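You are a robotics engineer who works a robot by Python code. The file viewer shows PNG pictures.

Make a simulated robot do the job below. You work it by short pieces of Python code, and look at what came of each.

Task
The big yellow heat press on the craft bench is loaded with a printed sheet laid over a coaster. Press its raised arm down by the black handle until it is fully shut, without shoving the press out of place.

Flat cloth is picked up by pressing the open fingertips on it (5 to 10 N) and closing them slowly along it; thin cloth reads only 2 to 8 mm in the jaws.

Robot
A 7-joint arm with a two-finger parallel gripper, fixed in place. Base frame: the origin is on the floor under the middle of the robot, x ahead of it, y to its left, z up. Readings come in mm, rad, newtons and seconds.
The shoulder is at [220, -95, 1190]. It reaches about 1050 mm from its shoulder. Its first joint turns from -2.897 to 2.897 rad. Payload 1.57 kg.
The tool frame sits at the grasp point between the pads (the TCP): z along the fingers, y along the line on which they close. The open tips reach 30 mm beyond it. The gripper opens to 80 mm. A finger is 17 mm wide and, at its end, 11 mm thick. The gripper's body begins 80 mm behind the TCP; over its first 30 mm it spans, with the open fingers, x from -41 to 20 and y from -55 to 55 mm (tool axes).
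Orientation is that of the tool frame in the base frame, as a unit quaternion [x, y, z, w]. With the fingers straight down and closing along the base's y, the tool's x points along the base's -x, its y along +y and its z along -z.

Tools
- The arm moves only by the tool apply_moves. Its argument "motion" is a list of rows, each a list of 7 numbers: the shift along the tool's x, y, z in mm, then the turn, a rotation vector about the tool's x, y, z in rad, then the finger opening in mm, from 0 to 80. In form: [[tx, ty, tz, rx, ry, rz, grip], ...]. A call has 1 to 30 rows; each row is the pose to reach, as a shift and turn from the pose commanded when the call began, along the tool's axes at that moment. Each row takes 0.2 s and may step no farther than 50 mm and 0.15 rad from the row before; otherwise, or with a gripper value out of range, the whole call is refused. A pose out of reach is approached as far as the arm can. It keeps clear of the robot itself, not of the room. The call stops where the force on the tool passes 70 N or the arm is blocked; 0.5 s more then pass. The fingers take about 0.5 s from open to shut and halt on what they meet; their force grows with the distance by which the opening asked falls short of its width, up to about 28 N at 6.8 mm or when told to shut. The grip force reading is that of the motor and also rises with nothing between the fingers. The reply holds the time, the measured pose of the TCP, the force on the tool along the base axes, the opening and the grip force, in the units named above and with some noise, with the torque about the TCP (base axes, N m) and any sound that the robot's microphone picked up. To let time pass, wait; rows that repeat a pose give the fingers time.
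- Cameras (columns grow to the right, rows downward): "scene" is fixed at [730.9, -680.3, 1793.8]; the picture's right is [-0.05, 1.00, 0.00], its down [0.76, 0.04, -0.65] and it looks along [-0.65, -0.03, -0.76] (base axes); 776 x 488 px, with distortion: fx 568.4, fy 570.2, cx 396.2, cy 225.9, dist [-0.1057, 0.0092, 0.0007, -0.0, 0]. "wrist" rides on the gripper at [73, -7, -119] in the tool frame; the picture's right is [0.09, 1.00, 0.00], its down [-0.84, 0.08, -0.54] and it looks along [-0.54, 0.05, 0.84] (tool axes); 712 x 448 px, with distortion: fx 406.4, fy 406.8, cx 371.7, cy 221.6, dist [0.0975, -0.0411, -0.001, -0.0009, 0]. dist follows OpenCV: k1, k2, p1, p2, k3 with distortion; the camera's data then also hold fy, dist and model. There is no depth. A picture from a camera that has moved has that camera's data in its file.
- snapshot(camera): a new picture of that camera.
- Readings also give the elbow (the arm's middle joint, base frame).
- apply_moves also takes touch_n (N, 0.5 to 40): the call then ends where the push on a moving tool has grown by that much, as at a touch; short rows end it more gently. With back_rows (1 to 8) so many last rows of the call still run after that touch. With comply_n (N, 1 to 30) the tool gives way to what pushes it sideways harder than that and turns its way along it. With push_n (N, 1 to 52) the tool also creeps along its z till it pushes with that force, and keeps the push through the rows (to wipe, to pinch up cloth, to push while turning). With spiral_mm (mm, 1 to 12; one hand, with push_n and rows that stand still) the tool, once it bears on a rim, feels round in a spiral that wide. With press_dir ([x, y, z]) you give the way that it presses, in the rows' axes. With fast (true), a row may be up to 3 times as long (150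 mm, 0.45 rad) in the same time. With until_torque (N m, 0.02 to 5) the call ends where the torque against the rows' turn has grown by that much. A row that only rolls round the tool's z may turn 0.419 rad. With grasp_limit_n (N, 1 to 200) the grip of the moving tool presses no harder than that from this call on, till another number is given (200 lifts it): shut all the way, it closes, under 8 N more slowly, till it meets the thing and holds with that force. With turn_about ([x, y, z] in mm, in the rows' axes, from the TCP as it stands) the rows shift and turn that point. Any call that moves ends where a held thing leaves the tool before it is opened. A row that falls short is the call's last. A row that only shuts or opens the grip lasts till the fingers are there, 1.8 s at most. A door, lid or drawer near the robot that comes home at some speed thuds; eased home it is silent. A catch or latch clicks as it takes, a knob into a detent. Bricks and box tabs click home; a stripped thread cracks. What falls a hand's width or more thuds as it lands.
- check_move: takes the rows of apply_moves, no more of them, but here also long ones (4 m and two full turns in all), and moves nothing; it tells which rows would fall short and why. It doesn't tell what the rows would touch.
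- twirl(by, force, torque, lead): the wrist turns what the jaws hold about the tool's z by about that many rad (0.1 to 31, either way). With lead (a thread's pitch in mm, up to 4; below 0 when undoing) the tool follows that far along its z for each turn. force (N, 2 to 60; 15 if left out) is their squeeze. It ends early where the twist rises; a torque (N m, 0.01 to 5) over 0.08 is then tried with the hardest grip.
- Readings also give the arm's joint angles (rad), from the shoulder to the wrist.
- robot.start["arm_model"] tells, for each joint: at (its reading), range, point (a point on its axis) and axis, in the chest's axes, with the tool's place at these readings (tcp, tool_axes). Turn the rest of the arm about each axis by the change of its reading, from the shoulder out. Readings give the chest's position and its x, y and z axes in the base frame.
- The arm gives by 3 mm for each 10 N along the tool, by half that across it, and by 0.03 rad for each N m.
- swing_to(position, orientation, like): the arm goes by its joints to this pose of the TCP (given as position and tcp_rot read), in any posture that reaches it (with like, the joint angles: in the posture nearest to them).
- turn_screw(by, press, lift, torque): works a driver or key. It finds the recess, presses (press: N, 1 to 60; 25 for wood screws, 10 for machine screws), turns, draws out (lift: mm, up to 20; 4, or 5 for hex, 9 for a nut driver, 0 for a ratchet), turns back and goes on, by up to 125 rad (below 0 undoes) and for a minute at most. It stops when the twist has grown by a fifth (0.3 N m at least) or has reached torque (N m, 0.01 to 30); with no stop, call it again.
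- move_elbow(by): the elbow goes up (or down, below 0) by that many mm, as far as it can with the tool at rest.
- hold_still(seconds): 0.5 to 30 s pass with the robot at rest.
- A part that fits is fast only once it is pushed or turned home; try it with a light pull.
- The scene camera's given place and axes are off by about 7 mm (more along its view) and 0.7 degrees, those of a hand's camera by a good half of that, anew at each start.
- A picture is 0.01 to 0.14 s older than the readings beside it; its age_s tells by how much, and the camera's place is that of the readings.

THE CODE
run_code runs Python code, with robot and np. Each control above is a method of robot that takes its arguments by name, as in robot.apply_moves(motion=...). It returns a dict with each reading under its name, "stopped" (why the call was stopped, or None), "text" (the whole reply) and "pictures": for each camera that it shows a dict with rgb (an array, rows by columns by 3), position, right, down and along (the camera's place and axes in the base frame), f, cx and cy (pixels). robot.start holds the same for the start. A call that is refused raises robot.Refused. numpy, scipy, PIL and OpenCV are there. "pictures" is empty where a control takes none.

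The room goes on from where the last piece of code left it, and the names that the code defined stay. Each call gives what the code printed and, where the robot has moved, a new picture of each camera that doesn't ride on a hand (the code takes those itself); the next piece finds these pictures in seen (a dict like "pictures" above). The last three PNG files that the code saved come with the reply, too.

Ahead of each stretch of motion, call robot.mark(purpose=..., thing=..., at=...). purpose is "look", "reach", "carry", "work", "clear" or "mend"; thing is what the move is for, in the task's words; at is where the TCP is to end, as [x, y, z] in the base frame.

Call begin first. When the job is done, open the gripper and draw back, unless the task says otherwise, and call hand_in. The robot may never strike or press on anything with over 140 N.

Request:
begin()

```text
The code runs in /workdir/runs/start0.
clock: 0.0
position: [-58.5, -471.6, 1331.8]
tcp_rot: [-0.001, 1.0, 0.0, -0.001]
wrist_force: [-0.3, -0.1, 0.9]
torque: [-0.02, 0.03, -0.01]
finger_gap: 80.0
finger_force: 0.1
joint angles: [0.216, -0.55, -1.503, 1.731, -1.101, 1.77, -2.194]
elbow: [-8.4, -85.8, 1562.1]
chest position: [221.2, 0.0, 1190.0]
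chest axes: [[1.0, 0.0004, -0.0003], [-0.0004, 1.0, 0.001], [0.0003, -0.001, 1.0]]
at 0 s; pictures: scene
```

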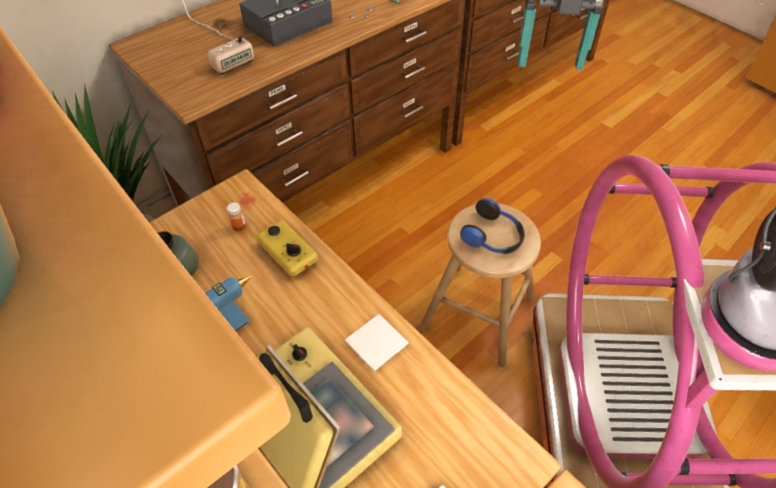

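```python
from PIL import Image
s=robot.start
print({k:v for k,v in s.items() if k not in('pictures','text')})
print(s['pictures'].keys())
r=robot.snapshot(camera='scene')
sc=r['pictures']['scene']
print({k:v for k,v in sc.items() if k!='rgb'})
r=robot.snapshot(camera='wrist')
w=r['pictures']['wrist']
print({k:v for k,v in w.items() if k!='rgb'})
Image.fromarray(w['rgb']).save('w0.png')
Image.fromarray(sc['rgb']).crop((200,290,460,488)).resize((1300,990),Image.BICUBIC).save('s0.png')
```

```text
{'stopped': None, 'clock': 0.0, 'position': [-58.5, -471.6, 1331.8], 'tcp_rot': [-0.001, 1.0, 0.0, -0.001], 'wrist_force': [-0.3, -0.1, 0.9], 'torque': [-0.02, 0.03, -0.01], 'finger_gap': 80.0, 'finger_force': 0.1, 'joint angles': [0.216, -0.55, -1.503, 1.731, -1.101, 1.77, -2.194], 'elbow': [-8.4, -85.8, 1562.1], 'chest position': [221.2, 0.0, 1190.0], 'chest axes': [[1.0, 0.0004, -0.0003], [-0.0004, 1.0, 0.001], [0.0003, -0.001, 1.0]], 'arm_model': {'at': [0.21607, -0.55013, -1.50325, 1.73137, -1.1006, 1.76994, -2.19388], 'range': [[-2.86234, 2.86234], [-1.46608, 2.05949], [-2.56563, 2.56563], [0.03491, 2.56563], [-2.86234, 2.86234], [-2.86234, 2.86234], [-3.00197, 3.00197]], 'point': [[-0.3, -93.9, -149.4], [-0.4, -93.8, 0.6], [-67.0, -79.1, 111.7], [-228.8, -84.7, 372.5], [-259.5, -209.0, 394.4], [-278.9, -469.0, 368.1], [-278.8, -469.1, 298.1]], 'axis': [[0.0003, -0.001, -1.0], [0.2144, 0.9767, -0.0009], [-0.5109, 0.113, 0.8522], [0.845, -0.1159, 0.522], [-0.0741, -0.9922, -0.1005], [0.7033, -0.5061, -0.4993], [0.0003, -0.0013, -1.0]], 'slides': [False, False, False, False, False, False, False], 'tcp': [-278.8, -469.3, 143.1], 'tool_axes': [[-1.0, 0.0, -0.0003], [0.0, 1.0, -0.0013], [0.0003, -0.0013, -1.0]]}}
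dict_keys(['scene', 'wrist'])
{'position': array([ 730.9, -680.3, 1793.8]), 'right': array([-0.0533,  0.9986,  0.    ]), 'down': array([ 0.7578,  0.0404, -0.6513]), 'along': array([-0.6503, -0.0347, -0.7588]), 'f': 568.4, 'cx': 396.2, 'cy': 225.9, 'fy': 570.2, 'dist': array([-0.1057,  0.0092,  0.0007, -0.    ,  0.    ]), 'model': 'radial', 'age_s': 0.08}
{'position': array([-130.5, -478.4, 1451.8]), 'right': array([-9.350e-02,  9.956e-01, -8.000e-04]), 'down': array([0.8361, 0.0788, 0.5429]), 'along': array([ 0.5407,  0.0501, -0.8398]), 'f': 406.4, 'cx': 371.7, 'cy': 221.6, 'fy': 406.8, 'dist': array([ 0.0975, -0.0411, -0.001 , -0.0009,  0.    ]), 'model': 'radial', 'age_s': 0.084}
at 0 s; pictures: w0.png, s0.png
```

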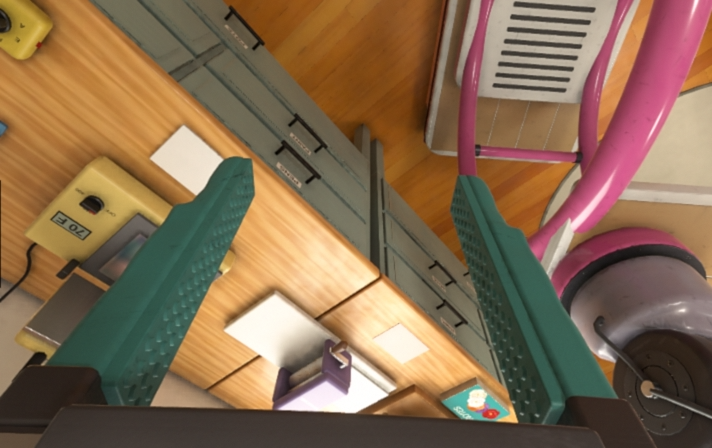

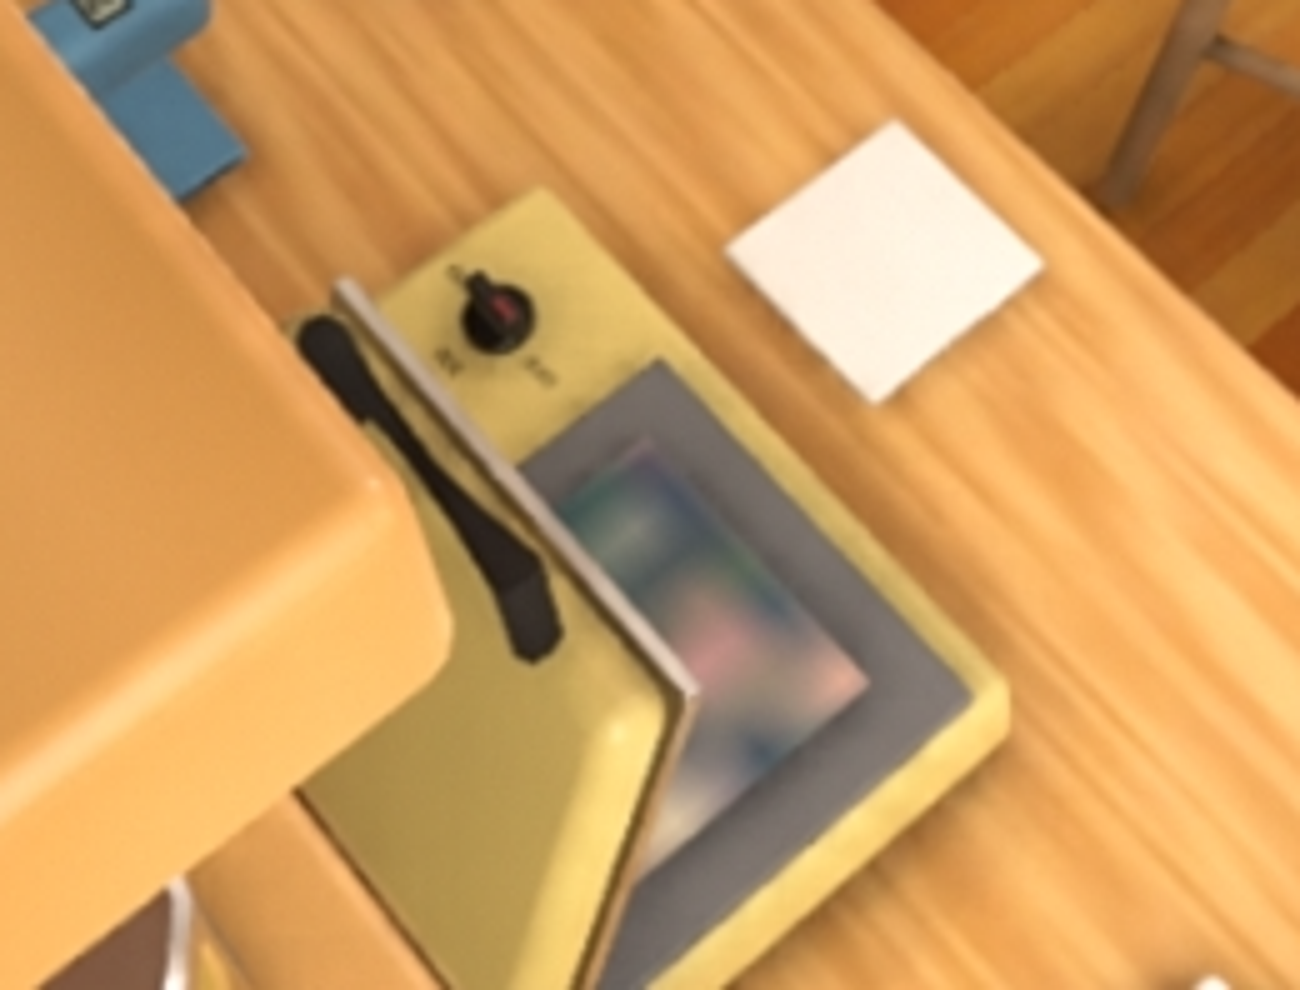

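```python
import cv2
def ray(c,u,v):
    K=np.array([[c['f'],0,c['cx']],[0,c.get('fy',c['f']),c['cy']],[0,0,1.]])
    p=cv2.undistortPointsIter(np.array([[[u,v]]],float),K,np.array(c['dist'],float),None,None,(3,100,1e-9))[0,0]
    d=p[0]*np.array(c['right'])+p[1]*np.array(c['down'])+np.array(c['along'])
    return np.array(c['position'],float),d/np.linalg.norm(d)
def tri(*obs):
    A=np.zeros((3,3));b=np.zeros(3);R=[]
    for c,u,v in obs:
        o,d=ray(c,u,v);M=np.eye(3)-np.outer(d,d);A+=M;b+=M@o;R.append((o,M))
    p=np.linalg.solve(A,b)
    return p.round(1),[round(float(np.linalg.norm(M@(p-o))),1) for o,M in R]
def onz(c,u,v,z):
    o,d=ray(c,u,v);return (o+d*(z-o[2])/d[2]).round(1)
def proj(c,P):
    P=np.atleast_2d(np.array(P,float))-c['position']
    Q=np.stack([P@c['right'],P@c['down'],P@c['along']],1)
    K=np.array([[c['f'],0,c['cx']],[0,c.get('fy',c['f']),c['cy']],[0,0,1.]])
    return cv2.projectPoints(Q,np.zeros(3),np.zeros(3),K,np.array(c['dist'],float))[0][:,0]
from PIL import ImageDraw
def zoom(c,box,k,name,pts=None,step=20):
    im=Image.fromarray(c['rgb']).crop(box).resize(((box[2]-box[0])*k,(box[3]-box[1])*k),Image.BICUBIC)
    d=ImageDraw.Draw(im)
    for x in range((box[0]//step+1)*step,box[2],step):
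        X=(x-box[0]+.5)*k;d.line([X,0,X,8],fill='cyan');d.text((X+2,8),str(x),fill='cyan')
        for y in range((box[1]//step+1)*step,box[3],step):
            Y=(y-box[1]+.5)*k;d.ellipse([X-1,Y-1,X+1,Y+1],fill='cyan')
    for y in range((box[1]//step+1)*step,box[3],step):
        Y=(y-box[1]+.5)*k;d.line([0,Y,8,Y],fill='cyan');d.text((10,Y-4),str(y),fill='cyan')
    if pts is not None:
        for u,v in pts:
            X=(u-box[0]+.5)*k;Y=(v-box[1]+.5)*k;d.ellipse([X-3,Y-3,X+3,Y+3],outline='red')
    im.save(name)
zoom(w,(0,110,260,400),4,'w0.png')
zoom(sc,(230,300,430,488),6,'s0.png')
```

```text
at 0 s; pictures: w0.png, s0.png
```

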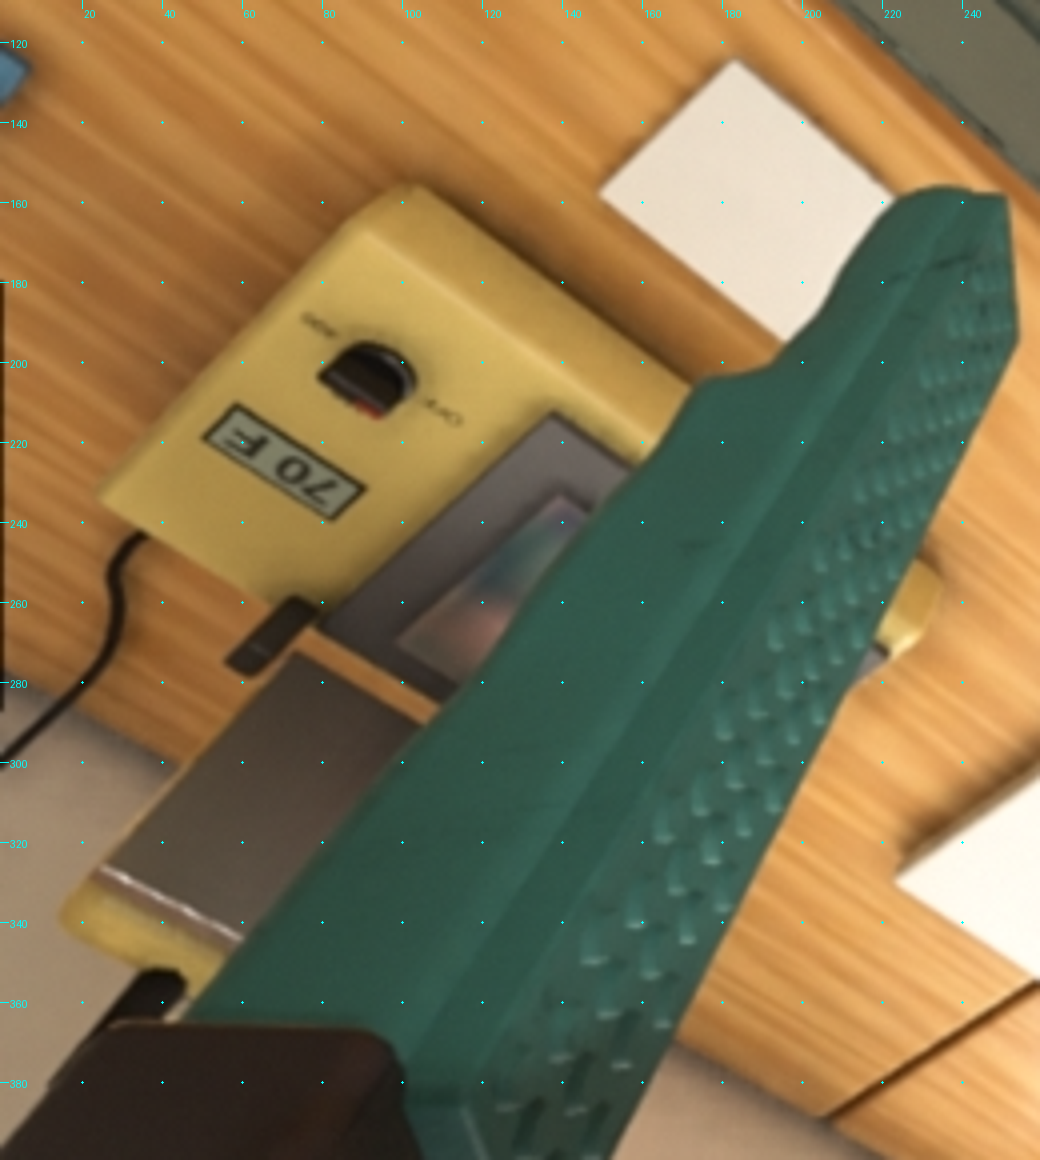

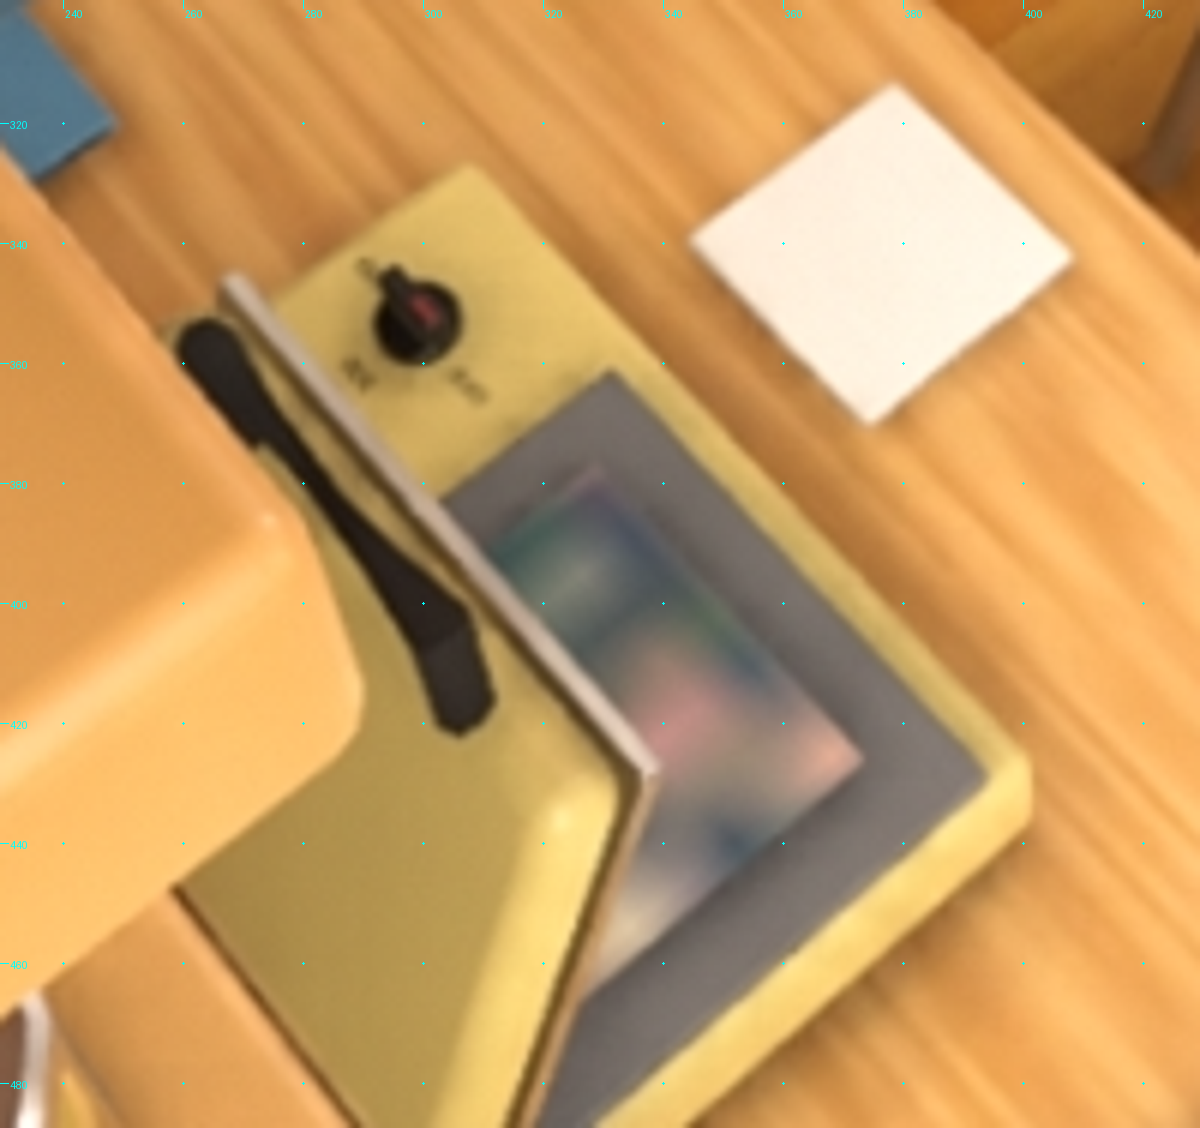

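```python
S=lambda X,Y:(sc,230+X/6-.5,300+Y/6-.5)
W=lambda X,Y:(w,X/4-.5,110+Y/4-.5)
for n,a,b in [('co top',(895,82),(735,58)),('co left',(688,240),(598,192)),('pad FL',(611,368),(553,411)),('sheet',(597,463),(562,493)),('pad FR',(988,775),(888,655)),('platen TL',(235,272),(100,868)),('knob',(420,310),(368,405)),('base corner',(470,165),(365,228)),('handle foot',(205,335),(165,980))]:
    print(n,tri(S(*a),W(*b)))
print('seam',tri((sc,563,468),(w,383,277)))
```

```text
co top (array([ 124.3, -750.4,  817.6]), [2.8, 2.8])
co left (array([ 187.7, -813.3,  818.4]), [3.2, 3.2])
pad FL (array([ 261.8, -823.5,  871. ]), [2.1, 2.1])
sheet (array([ 296.5, -822.8,  879.6]), [2.4, 2.4])
pad FR (array([ 380.4, -704.1,  872.2]), [1.8, 1.8])
platen TL (array([ 333.5, -892. , 1053.6]), [3.3, 3.3])
knob (array([ 254.3, -880.8,  887.9]), [3.0, 3.0])
base corner (array([ 189.8, -878.4,  862.8]), [2.9, 2.9])
handle foot (array([ 366. , -881.5, 1072.4]), [6.2, 6.2])
seam (array([ 414.8, -408. ,  809.6]), [3.8, 3.8])
at 0 s; pictures: none, as the robot has not moved
```

```python
O=np.array([261.8,-823.5,871.]);a=np.array([.705,.709,0]);a/=np.linalg.norm(a);b=np.array([a[1],-a[0],0]);ez=np.array([0,0,1.])
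def L(p):
    p=np.array(p)-O;return np.array([p@a,p@b,p[2]]).round(1)
def G(x,y,z): return O+x*a+y*b+z*ez
def ona(c,u,v,aa):
    o,d=ray(c,u,v);t=(aa-(o-O)@a)/(d@a);return L(o+d*t)
def onb(c,u,v,bb):
    o,d=ray(c,u,v);t=(bb-(o-O)@b)/(d@b);return L(o+d*t)
print('pad RL',L(onz(*W(318,628),871)))
print('pad FL',L(onz(*W(553,411),871)))
print('platen RL',ona(*W(297,650),0), ona(*W(100,868),0))
print('platen TR',L(onz(*S(657,768),1053.6)),ona(*S(657,768),168))
print('platen R edge',ona(*S(535,1120),168))
print('pad R edge',L(onz(*S(590,1122),871)))
print('base RL',L(onz(*W(98,495),863)))
print('post bottom',L(onz(*W(303,603),863)))
for aa in(-5,-10,-15):print('post top',ona(*W(243,668),aa))
print('cam',L(sc['position']),L(w['position']),'shoulder',L([220,-95,1190]),'tcp',L(s['position']))
for n,p in [('foot L',(205,345)),('foot R',(460,705)),('bend R',(445,620)),('mid',(320,490))]:
    print(n,[L(onz(*S(*p),z)) for z in (1060,1080,1100,1120)])
print('shelf corner',[L(onz(sc,276,388,z)) for z in (1200,1300,1400,1500,1600)])
print('shelf edge',[L(onz(sc,0,28,z)) for z in (1200,1300,1400,1500,1600)])
print('bench edge',L(onz(sc,247,170,813)),L(onz(sc,563,468,813)),L(onz(w,205,390,813)),L(onz(w,20,288,813)))
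Image.fromarray(sc['rgb']).resize((1552,976),Image.BICUBIC).save('s0.png')
Image.fromarray(w['rgb']).resize((1424,896),Image.BICUBIC).save('w0.png')
```

```text
pad RL [ -0.5 175.5   0. ]
pad FL [-1.8  1.3  0. ]
platen RL [ -0.  184.4   7.6] [ -0.  115.8 174. ]
platen TR [171.4  98.5 182.6] [168.   96.8 172.9]
platen R edge [168.  151.6  26.8]
pad R edge [170.  138.7   0. ]
base RL [-94.3 185.8  -8. ]
post bottom [-11.6 176.8  -8. ]
post top [ -5.  345.  -97.3]
post top [-10.  184.   28.8]
post top [-15.   22.9 154.8]
cam [432.3 231.7 922.8] [ -31.9 -521.5  580.8] shoulder [ 487.1 -543.3  319. ] tcp [  23.7 -475.3  460.8]
foot L [array([ 20.9, 116. , 189. ]), array([ 32. , 119.2, 209. ]), array([ 43.2, 122.3, 229. ]), array([ 54.4, 125.5, 249. ])]
foot R [array([133.2, 123.5, 189. ]), array([141.3, 126.4, 209. ]), array([149.5, 129.4, 229. ]), array([157.7, 132.3, 249. ])]
bend R [array([114.9, 114.1, 189. ]), array([123.5, 117.2, 209. ]), array([132.2, 120.4, 229. ]), array([140.9, 123.6, 249. ])]
mid [array([ 69.9, 116.9, 189. ]), array([ 79.8, 120.1, 209. ]), array([ 89.6, 123.1, 229. ]), array([ 99.5, 126.3, 249. ])]
shelf corner [array([140.7, 149.3, 329. ]), array([189.8, 163.2, 429. ]), array([238.9, 177. , 529. ]), array([288., 191., 629.]), array([337.2, 204.8, 729. ])]
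shelf edge [array([-946. ,  150.2,  329. ]), array([-713.9,  163.9,  429. ]), array([-481.8,  177.7,  529. ]), array([-249.7,  191.4,  629. ]), array([-17.5, 205.1, 729. ])]
bench edge [-579.5 -178.8  -58. ] [ 399.7 -180.5  -58. ] [402.2 375.7 -58. ] [-40.3 380.5 -58. ]
at 0 s; pictures: s0.png, w0.png
```

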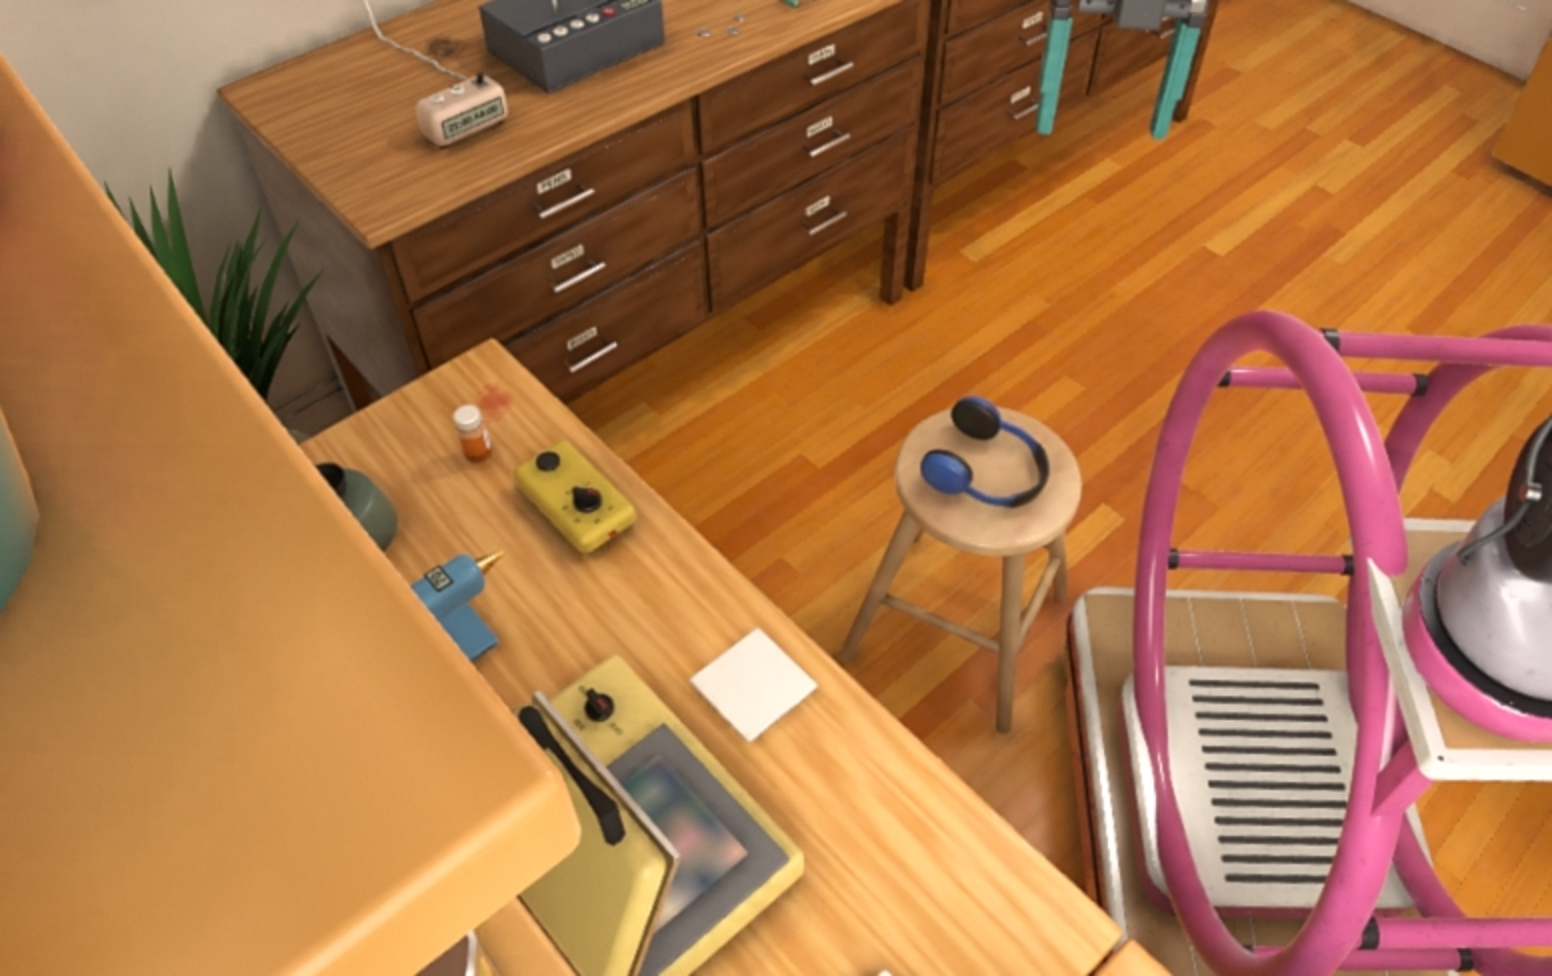

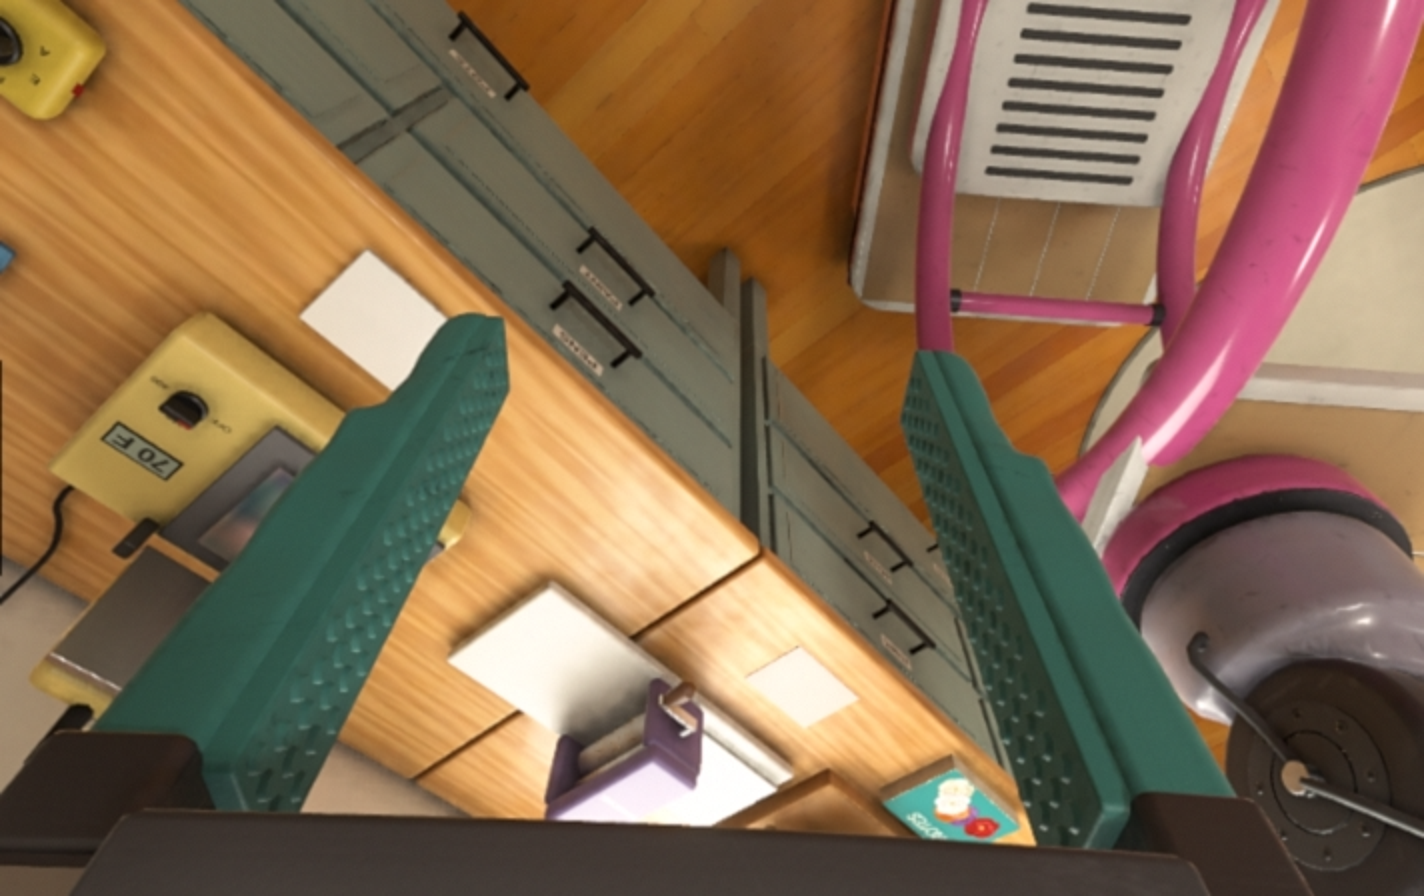

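```python
from scipy.spatial.transform import Rotation as Rot, Slerp
print('low shelf edge',[L(onz(sc,259,447,z)) for z in (1100,1150,1200,1250,1300)])
def Rphi(deg):
    p=np.radians(deg);z=np.sin(p)*b-np.cos(p)*ez;x=-a;y=np.cross(z,x)
    return Rot.from_matrix(np.stack([x,y,z],1))
cmdP=np.array(s['position'],float);cmdR=Rot.from_quat(s['tcp_rot'])
def rows(poses):
    return [[*map(float,cmdR.inv().apply(P-cmdP)),*map(float,(cmdR.inv()*R).as_rotvec()),float(g)] for P,R,g in poses]
ps=[(G(85,0,385),Rphi(30),60),(G(85,105,220),Rphi(20),50),(G(85,20,165),Rphi(45),10),(G(85,-35,40),Rphi(75),10)]
print(robot.check_move(motion=rows(ps))['text'])
```

```text
low shelf edge [array([142. , 196.3, 229. ]), array([162.9, 198.9, 279. ]), array([183.8, 201.3, 329. ]), array([204.8, 203.9, 379. ]), array([225.7, 206.5, 429. ])]
every row is in reach
at 0 s; pictures: scene
```

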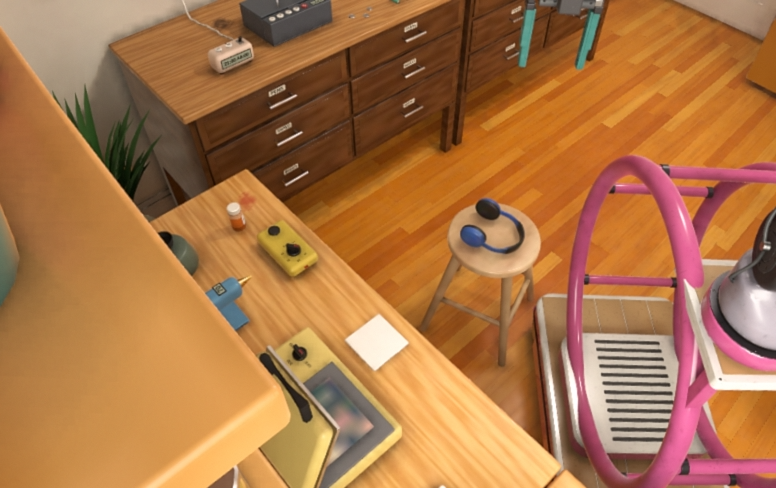

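```python
def show(r):
    print({k:r[k] for k in r if k not in('pictures','text','chest position','chest axes')})
    f=np.array(r['wrist_force']);print('L',L(r['position']),'F(a,b,z)',np.round([f@a,f@b,f[2]],1))
def run(poses,**kw):
    global cmdP,cmdR
    r=robot.apply_moves(motion=rows(poses),**kw)
    if r['stopped'] or 'comply_n' in kw or 'push_n' in kw:
        cmdP=np.array(r['position'],float);cmdR=Rot.from_quat(r['tcp_rot'])
    else: cmdP,cmdR=np.array(poses[-1][0],float),poses[-1][1]
    show(r);return r
def line(P,R,g0,g1,n):
    sl=Slerp([0,1],Rot.concatenate([cmdR,R]));out=[]
    for i in range(1,n+1):
        t=i/n;t=t*t*(3-2*t);out.append((cmdP+(P-cmdP)*t,sl(t),g1 if g0 is None else g0+(g1-g0)*t))
    return out
P=G(85,15,365)
robot.mark(purpose='reach',thing='black handle of the heat press',at=P.tolist())
r=run(line(P,Rphi(27),80,80,17))
w1=robot.snapshot(camera='wrist')['pictures']['wrist']
zoom(w1,(0,0,712,448),2,'w1.png',step=50)
```

```text
{'stopped': None, 'clock': 4.5, 'position': [331.9, -774.2, 1238.0], 'tcp_rot': [-0.373, 0.898, -0.216, 0.089], 'wrist_force': [0.4, 0.1, -0.5], 'torque': [0.03, 0.03, 0.03], 'finger_gap': 80.0, 'finger_force': 0.0, 'joint angles': [-0.876, -0.915, -1.737, 1.504, -1.194, 1.183, -1.972], 'elbow': [26.2, -387.2, 1451.8], "joints allow a turn about the tool's z of": [5.411, -1.047]}
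L [ 84.4  14.9 367. ] F(a,b,z) [ 0.4  0.2 -0.5]
at 4 s; pictures: scene, w1.png
```

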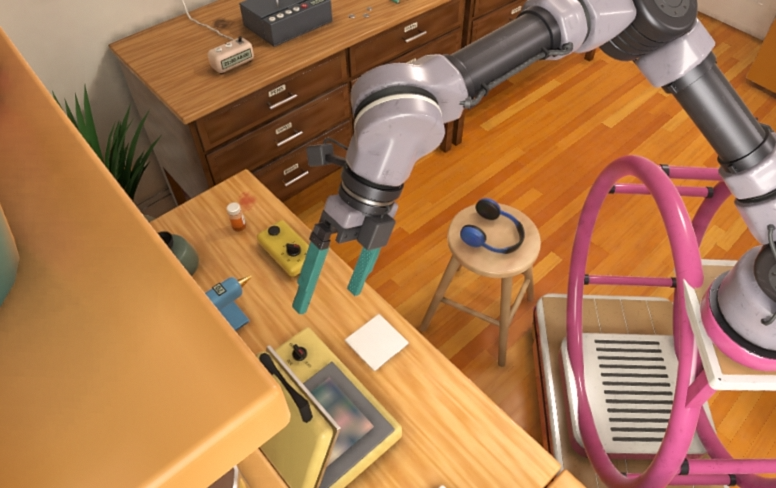

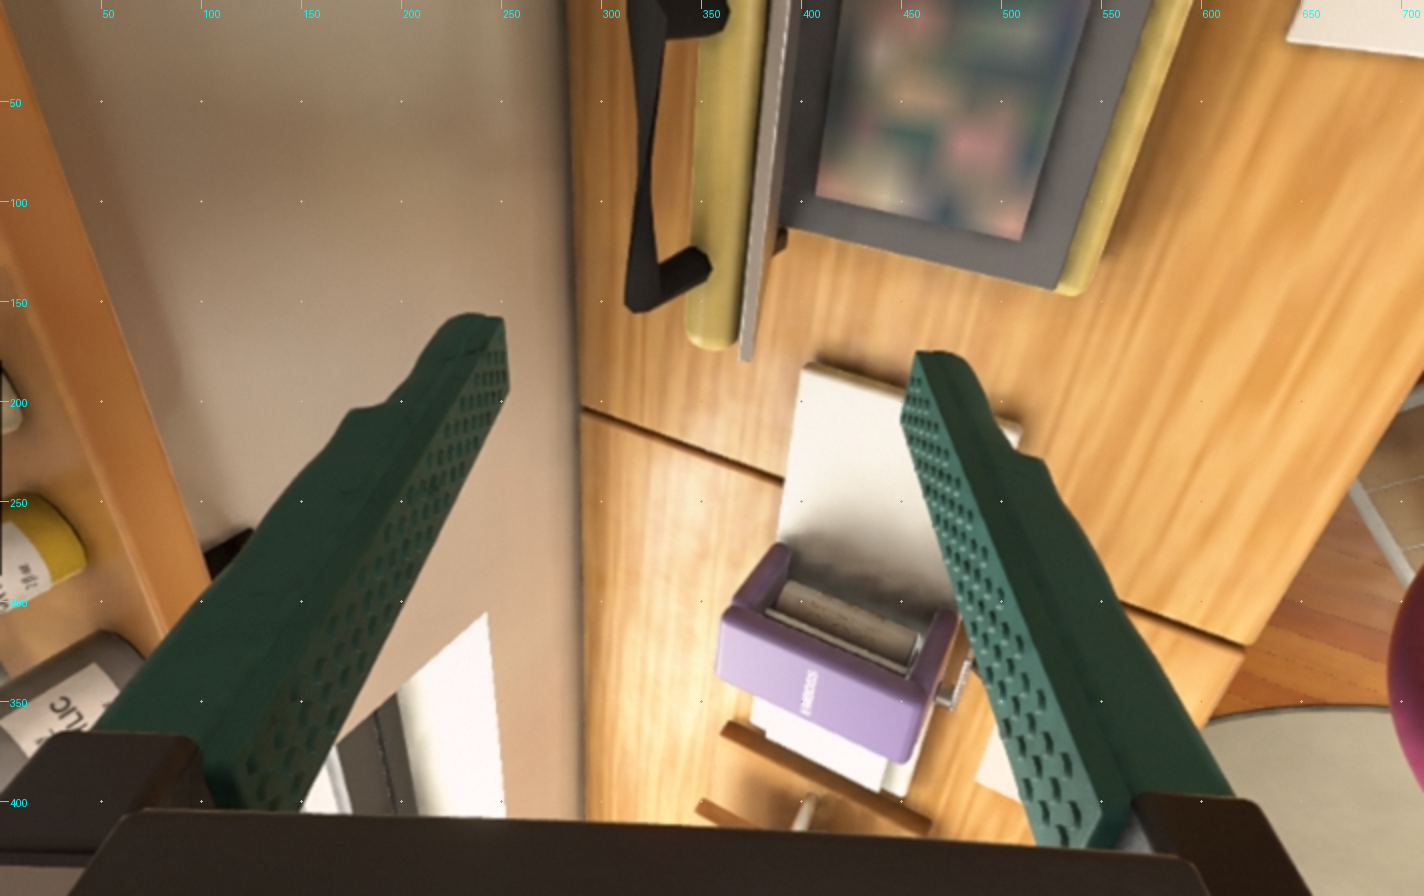

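```python
def avg(cam,n=5):
    cs=[robot.snapshot(camera=cam)['pictures'][cam] for _ in range(n)]
    c=dict(cs[-1]);c['rgb']=np.mean([x['rgb'] for x in cs],0).astype(np.uint8)
    for k in('position','right','down','along'):c[k]=np.mean([x[k] for x in cs],0)
    return c
w1=avg('wrist',3)
def gam(c,g=.6):
    c=dict(c);c['rgb']=((c['rgb']/255.)**g*255).astype(np.uint8);return c
zoom(gam(w1),(290,0,560,200),5,'w1.png')
zoom(gam(sc),(250,340,350,440),10,'s0.png',step=10)
print(L(w1['position']))
```

```text
[ 11.7 -33.6 476.1]
at 4 s; pictures: w1.png, s0.png
```

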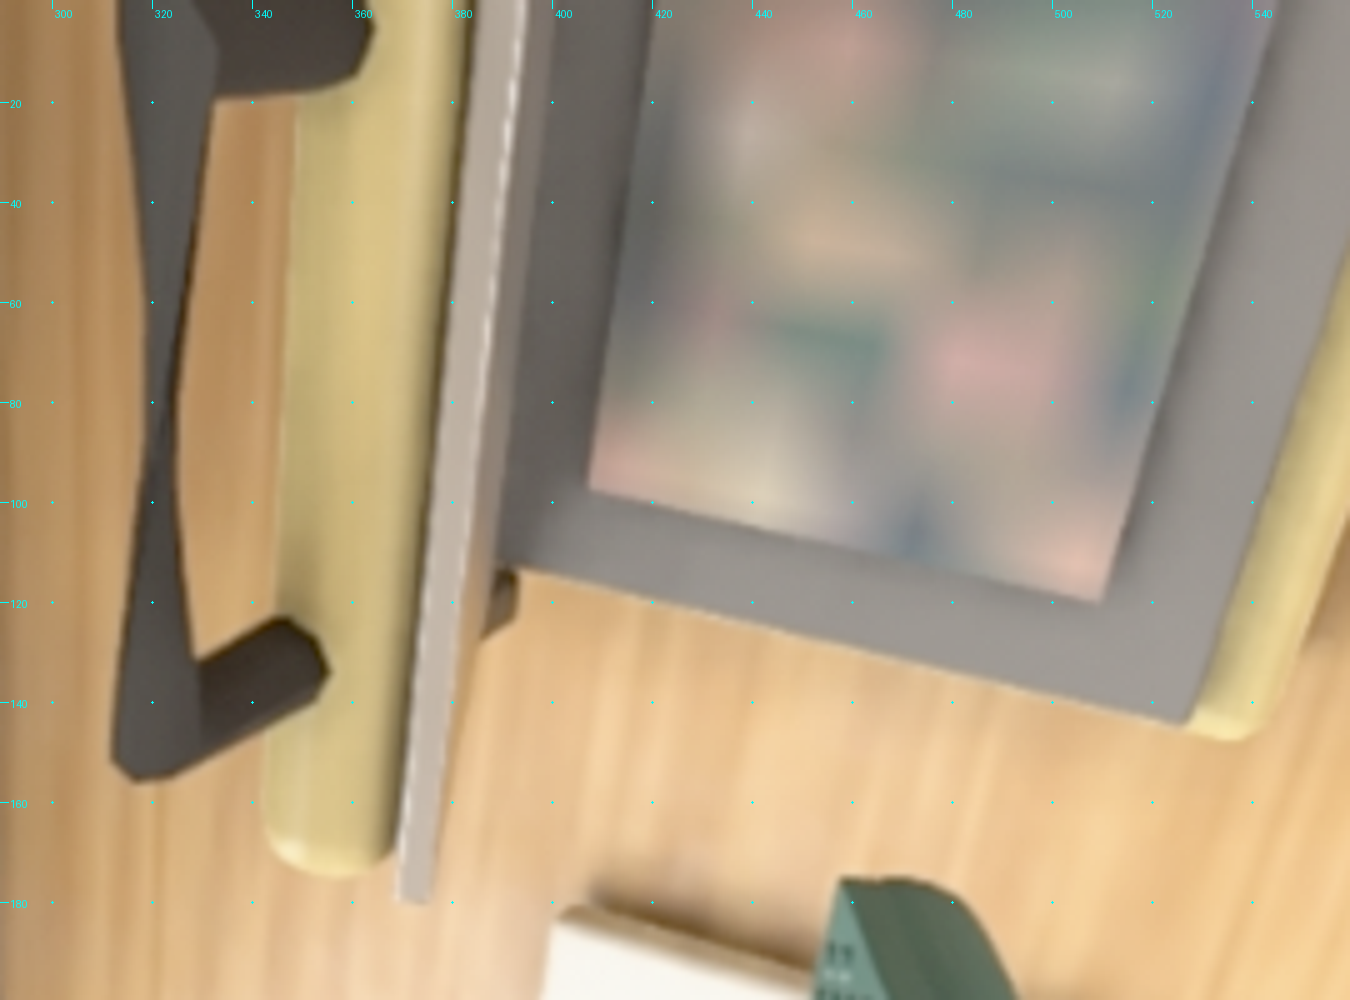

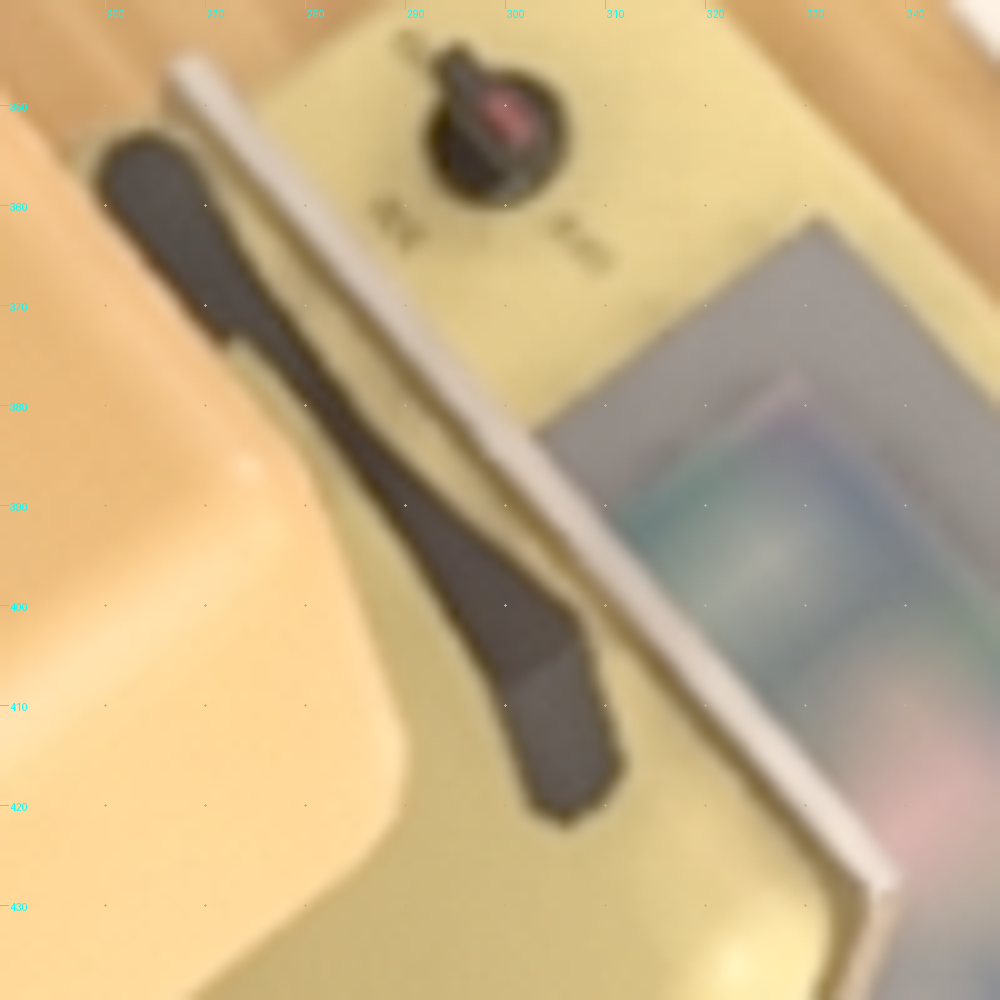

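```python
S2=lambda X,Y:(sc,250+X/10-.5,340+Y/10-.5)
W1=lambda X,Y:(w1,290+X/5-.5,Y/5-.5)
def T(n,*o):
    p,e=tri(*o);print(n,L(p),e)
T('pad FR',S(988,775),W1(1188,726),W(888,655))
T('pad FR',S(988,775),W1(1188,726))
T('pad FR ww',W(888,655),W1(1188,726))
T('sheet FR',S(864,760),W1(1101,604))
T('platen TR',S2(900,880),W1(430,905))
T('waist',S2(345,425),W1(160,430))
T('bar end R',S2(545,650),W1(150,770))
T('foot R',S2(572,775),W1(290,665))
T('seam',(sc,563,468),(w,383,277),(w1,622,323))
T('seam ww',(w,383,277),(w1,622,323))
T('plate ww',(w,223.5,329.5),(w1,401,183))
T('coaster',S(869,428),(w1,643,20.5))
print('waist on a=85',ona(*W1(160,430),85),ona(*S2(345,425),85))
print('waist edges',ona(*W1(143,430),85),ona(*W1(177,430),85))
print('post R base',L(onz(*W1(515,600),863)),ona(*W1(517,620),182))
print('platen rear', ona(*W1(492,600),170))
print('lid top front',ona(*W1(268,830),165))
# low shelf edge
for z in (1200,1225,1250,1275,1300):print(z,L(onz(w1,104,290,z)),L(onz(w1,6,0,z)),L(onz(w1,82,315,z)))
```

```text
pad FR [169.6  -2.3   3.4] [2.1, 4.2, 3.7]
pad FR [171.4  -3.1   2.4] [2.7, 2.7]
pad FR ww [167.   -5.9   9.7] [3.0, 3.0]
sheet FR [147.5  21.4   9.1] [2.4, 2.4]
platen TR [172.9  96.6 182.6] [1.7, 1.7]
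waist [ 90.7 123.1 228.2] [0.8, 0.8]
bar end R [137.2 121.5 234.1] [1.1, 1.1]
foot R [134.4 122.6 189.6] [0.6, 0.6]
seam [ 402.6 -185.5  -58.9] [5.2, 2.7, 2.8]
seam ww [ 404.4 -187.7  -58.4] [0.3, 0.3]
plate ww [280.8 147.  -29.7] [1.3, 1.3]
coaster [ 46.  -65.6 -59.4] [2.8, 2.8]
waist on a=85 [ 85.  113.5 244.3] [ 85.  120.6 215.5]
waist edges [ 85. 115. 246.] [ 85.  112.  242.6]
post R base [185.5 164.   -8. ] [182.  153.4  15.2]
platen rear [170.  150.7  39.1]
lid top front [165.  124.  190.4]
1200 [273.7 269.9 329. ] [ 56.2 264.3 329. ] [330.  320.2 329. ]
1225 [229.2 218.3 354. ] [ 48.7 213.6 354. ] [276.  260.1 354. ]
1250 [184.6 166.7 379. ] [ 41. 163. 379.] [221.8 200.  379. ]
1275 [140.1 115.1 404. ] [ 33.5 112.4 404. ] [167.7 139.8 404. ]
1300 [ 95.6  63.6 429. ] [ 26.   61.7 429. ] [113.6  79.7 429. ]
at 4 s; pictures: none, as the robot has not moved
```

```python
H=np.array([172.,26.]);Rb=208.;th0=76.1;A0=88.
def arc(th,phi,g,off=12.):
    t=np.radians(th);bar=G(A0,H[0]-Rb*np.cos(t),H[1]+Rb*np.sin(t));R=Rphi(phi)
    return (bar-off*R.apply([0,0,1]),R,g)
ps=[arc(th,15+(th0-th)*.95,20) for th in np.linspace(th0,2,14)]
print([L(p[0]) for p in ps])
print(robot.check_move(motion=rows(ps))['text'])
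```

```text
[array([ 88. , 118.9, 239.5]), array([ 88. ,  98. , 233.2]), array([ 88. ,  77.9, 224.9]), array([ 88. ,  58.6, 214.6]), array([ 88. ,  40.5, 202.4]), array([ 88. ,  23.7, 188.5]), array([ 88. ,   8.3, 173. ]), array([ 88. ,  -5.4, 156.1]), array([ 88. , -17.4, 137.9]), array([ 88. , -27.6, 118.6]), array([ 88. , -35.8,  98.3]), array([ 88. , -41.9,  77.4]), array([ 88. , -45.9,  56. ]), array([ 88. , -47.8,  34.2])]
every row is in reach
at 4 s; pictures: scene
```

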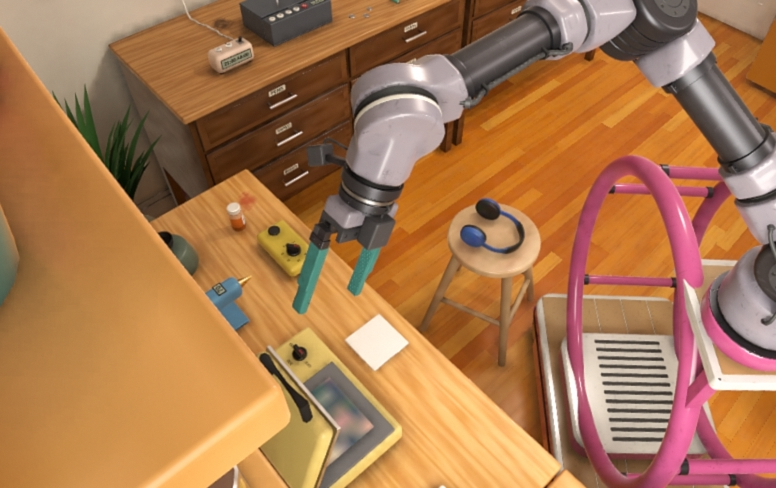

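```python
Pg,Rg,_=arc(th0,15,40)
P0=cmdP.copy();P1=Pg-85*Rg.apply([0,0,1]);ps=[];n=12
for i in range(1,n+1):
    t=i/n;t=t*t*(3-2*t);u=min(1,t/.8)
    ps.append(((1-t)**2*P0+2*t*(1-t)*P1+t*t*Pg,Rphi(27-12*u),40))
robot.mark(purpose='reach',thing='black handle of the heat press',at=Pg.tolist())
r=run(ps)
w2=avg('wrist',2)
zoom(gam(w2,.8),(0,0,712,448),2,'w2.png',step=50,pts=proj(w2,[G(88,122,228),G(172,97,183)]))
```

```text
{'stopped': None, 'clock': 7.2, 'position': [407.7, -845.6, 1112.4], 'tcp_rot': [-0.381, 0.915, -0.121, 0.052], 'wrist_force': [0.0, -0.2, 0.3], 'torque': [0.0, -0.03, 0.01], 'finger_gap': 40.0, 'finger_force': 0.0, 'joint angles': [-1.285, -1.107, -2.011, 1.141, -1.316, 1.354, -2.049], 'elbow': [146.5, -486.6, 1367.8], "joints allow a turn about the tool's z of": [5.236, -0.873]}
L [ 87.2 119.  241.4] F(a,b,z) [-0.1  0.1  0.3]
at 7 s; pictures: scene, w2.png
```

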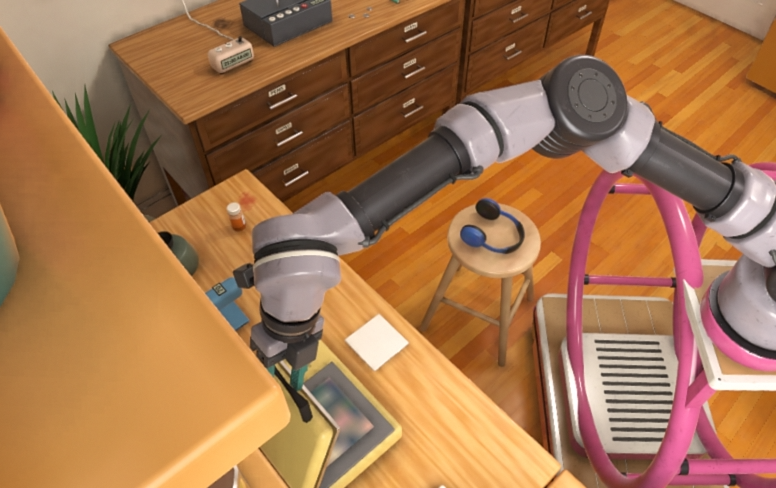

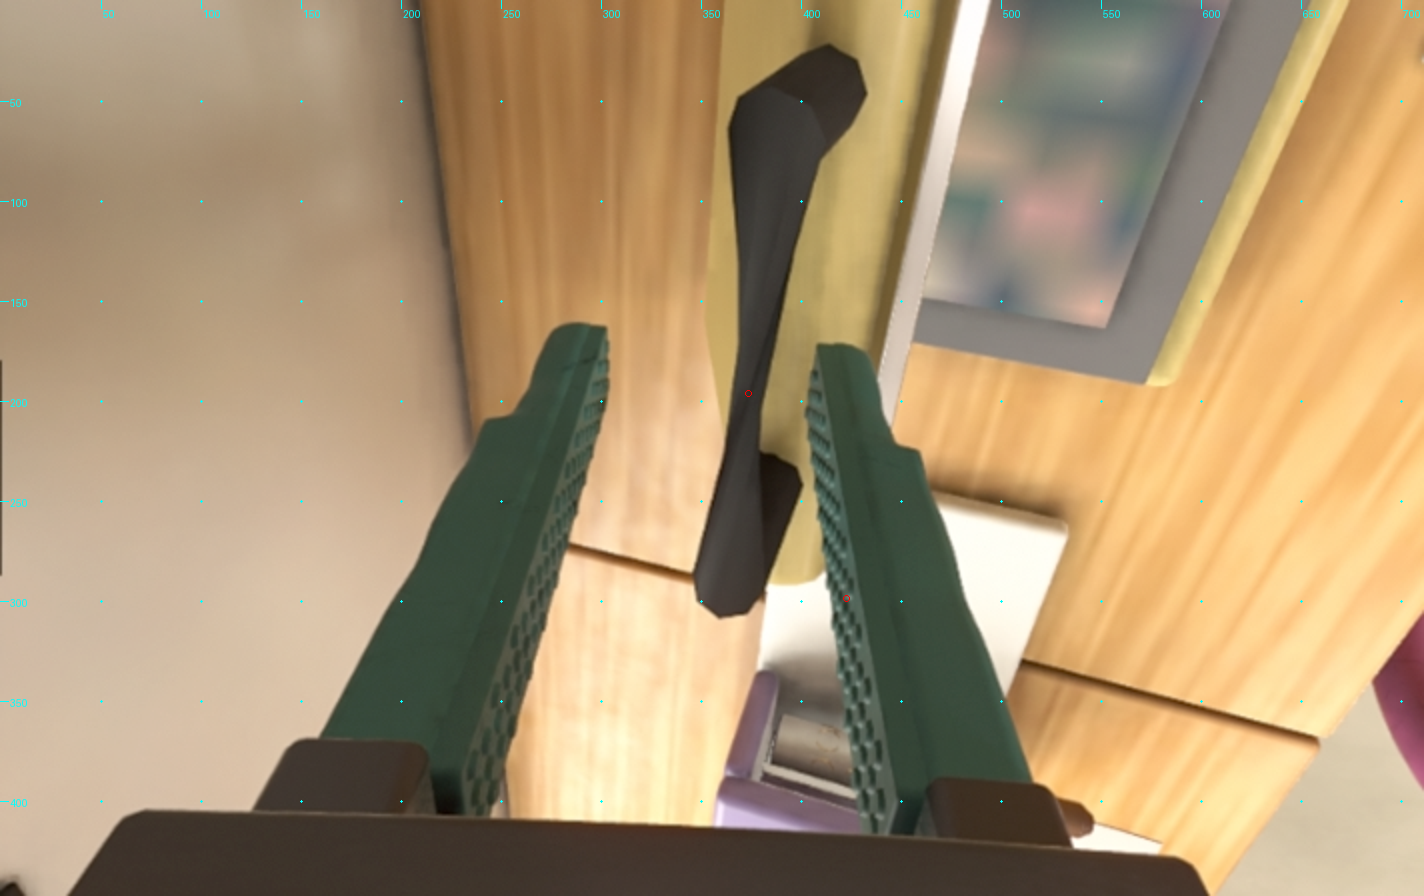

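```python
Pm=np.array(r['position']);Rm=Rot.from_quat(r['tcp_rot'])
tp=[Pm+Rm.apply([x,y,30]) for y in(-20,20) for x in(-8.5,8.5)]
print(proj(w2,tp))
s2=avg('scene',3)
zoom(gam(s2,.7),(240,330,350,440),9,'s0.png',pts=proj(s2,tp+[Pm+Rm.apply([x,31,30]) for x in(-8.5,8.5)]),step=10)
zoom(gam(w2,.7),(250,130,470,330),5,'w2.png',pts=proj(w2,tp))
T('pad FR',W1(1188,726),(w2,572,192))
T('sheet FR',W1(1101,604),(w2,552,163.5))
T('bar end R',W1(150,783),(w2,363,308.5))
T('foot R',W1(331,672),(w2,401,242))
T('foot L',W1(375,30),(w2,433,46))
T('seam',(w1,622,323),(w2,660,369))
```

```text
[[321.90771593 189.1990958 ]
 [322.8994481  150.57743724]
 [417.97516086 196.94730866]
 [424.6667104  159.29820518]]
pad FR [172.4  -5.5   2.2] [0.4, 0.4]
sheet FR [148.4  19.3   7.6] [0.7, 0.7]
bar end R [139.7 120.4 234. ] [0.3, 0.3]
foot R [133.4 113.9 189.5] [0.7, 0.7]
foot L [ 41.6 113.5 191.3] [0.6, 0.6]
seam [ 404.6 -188.3  -59.5] [0.9, 0.9]
at 7 s; pictures: s0.png, w2.png
```

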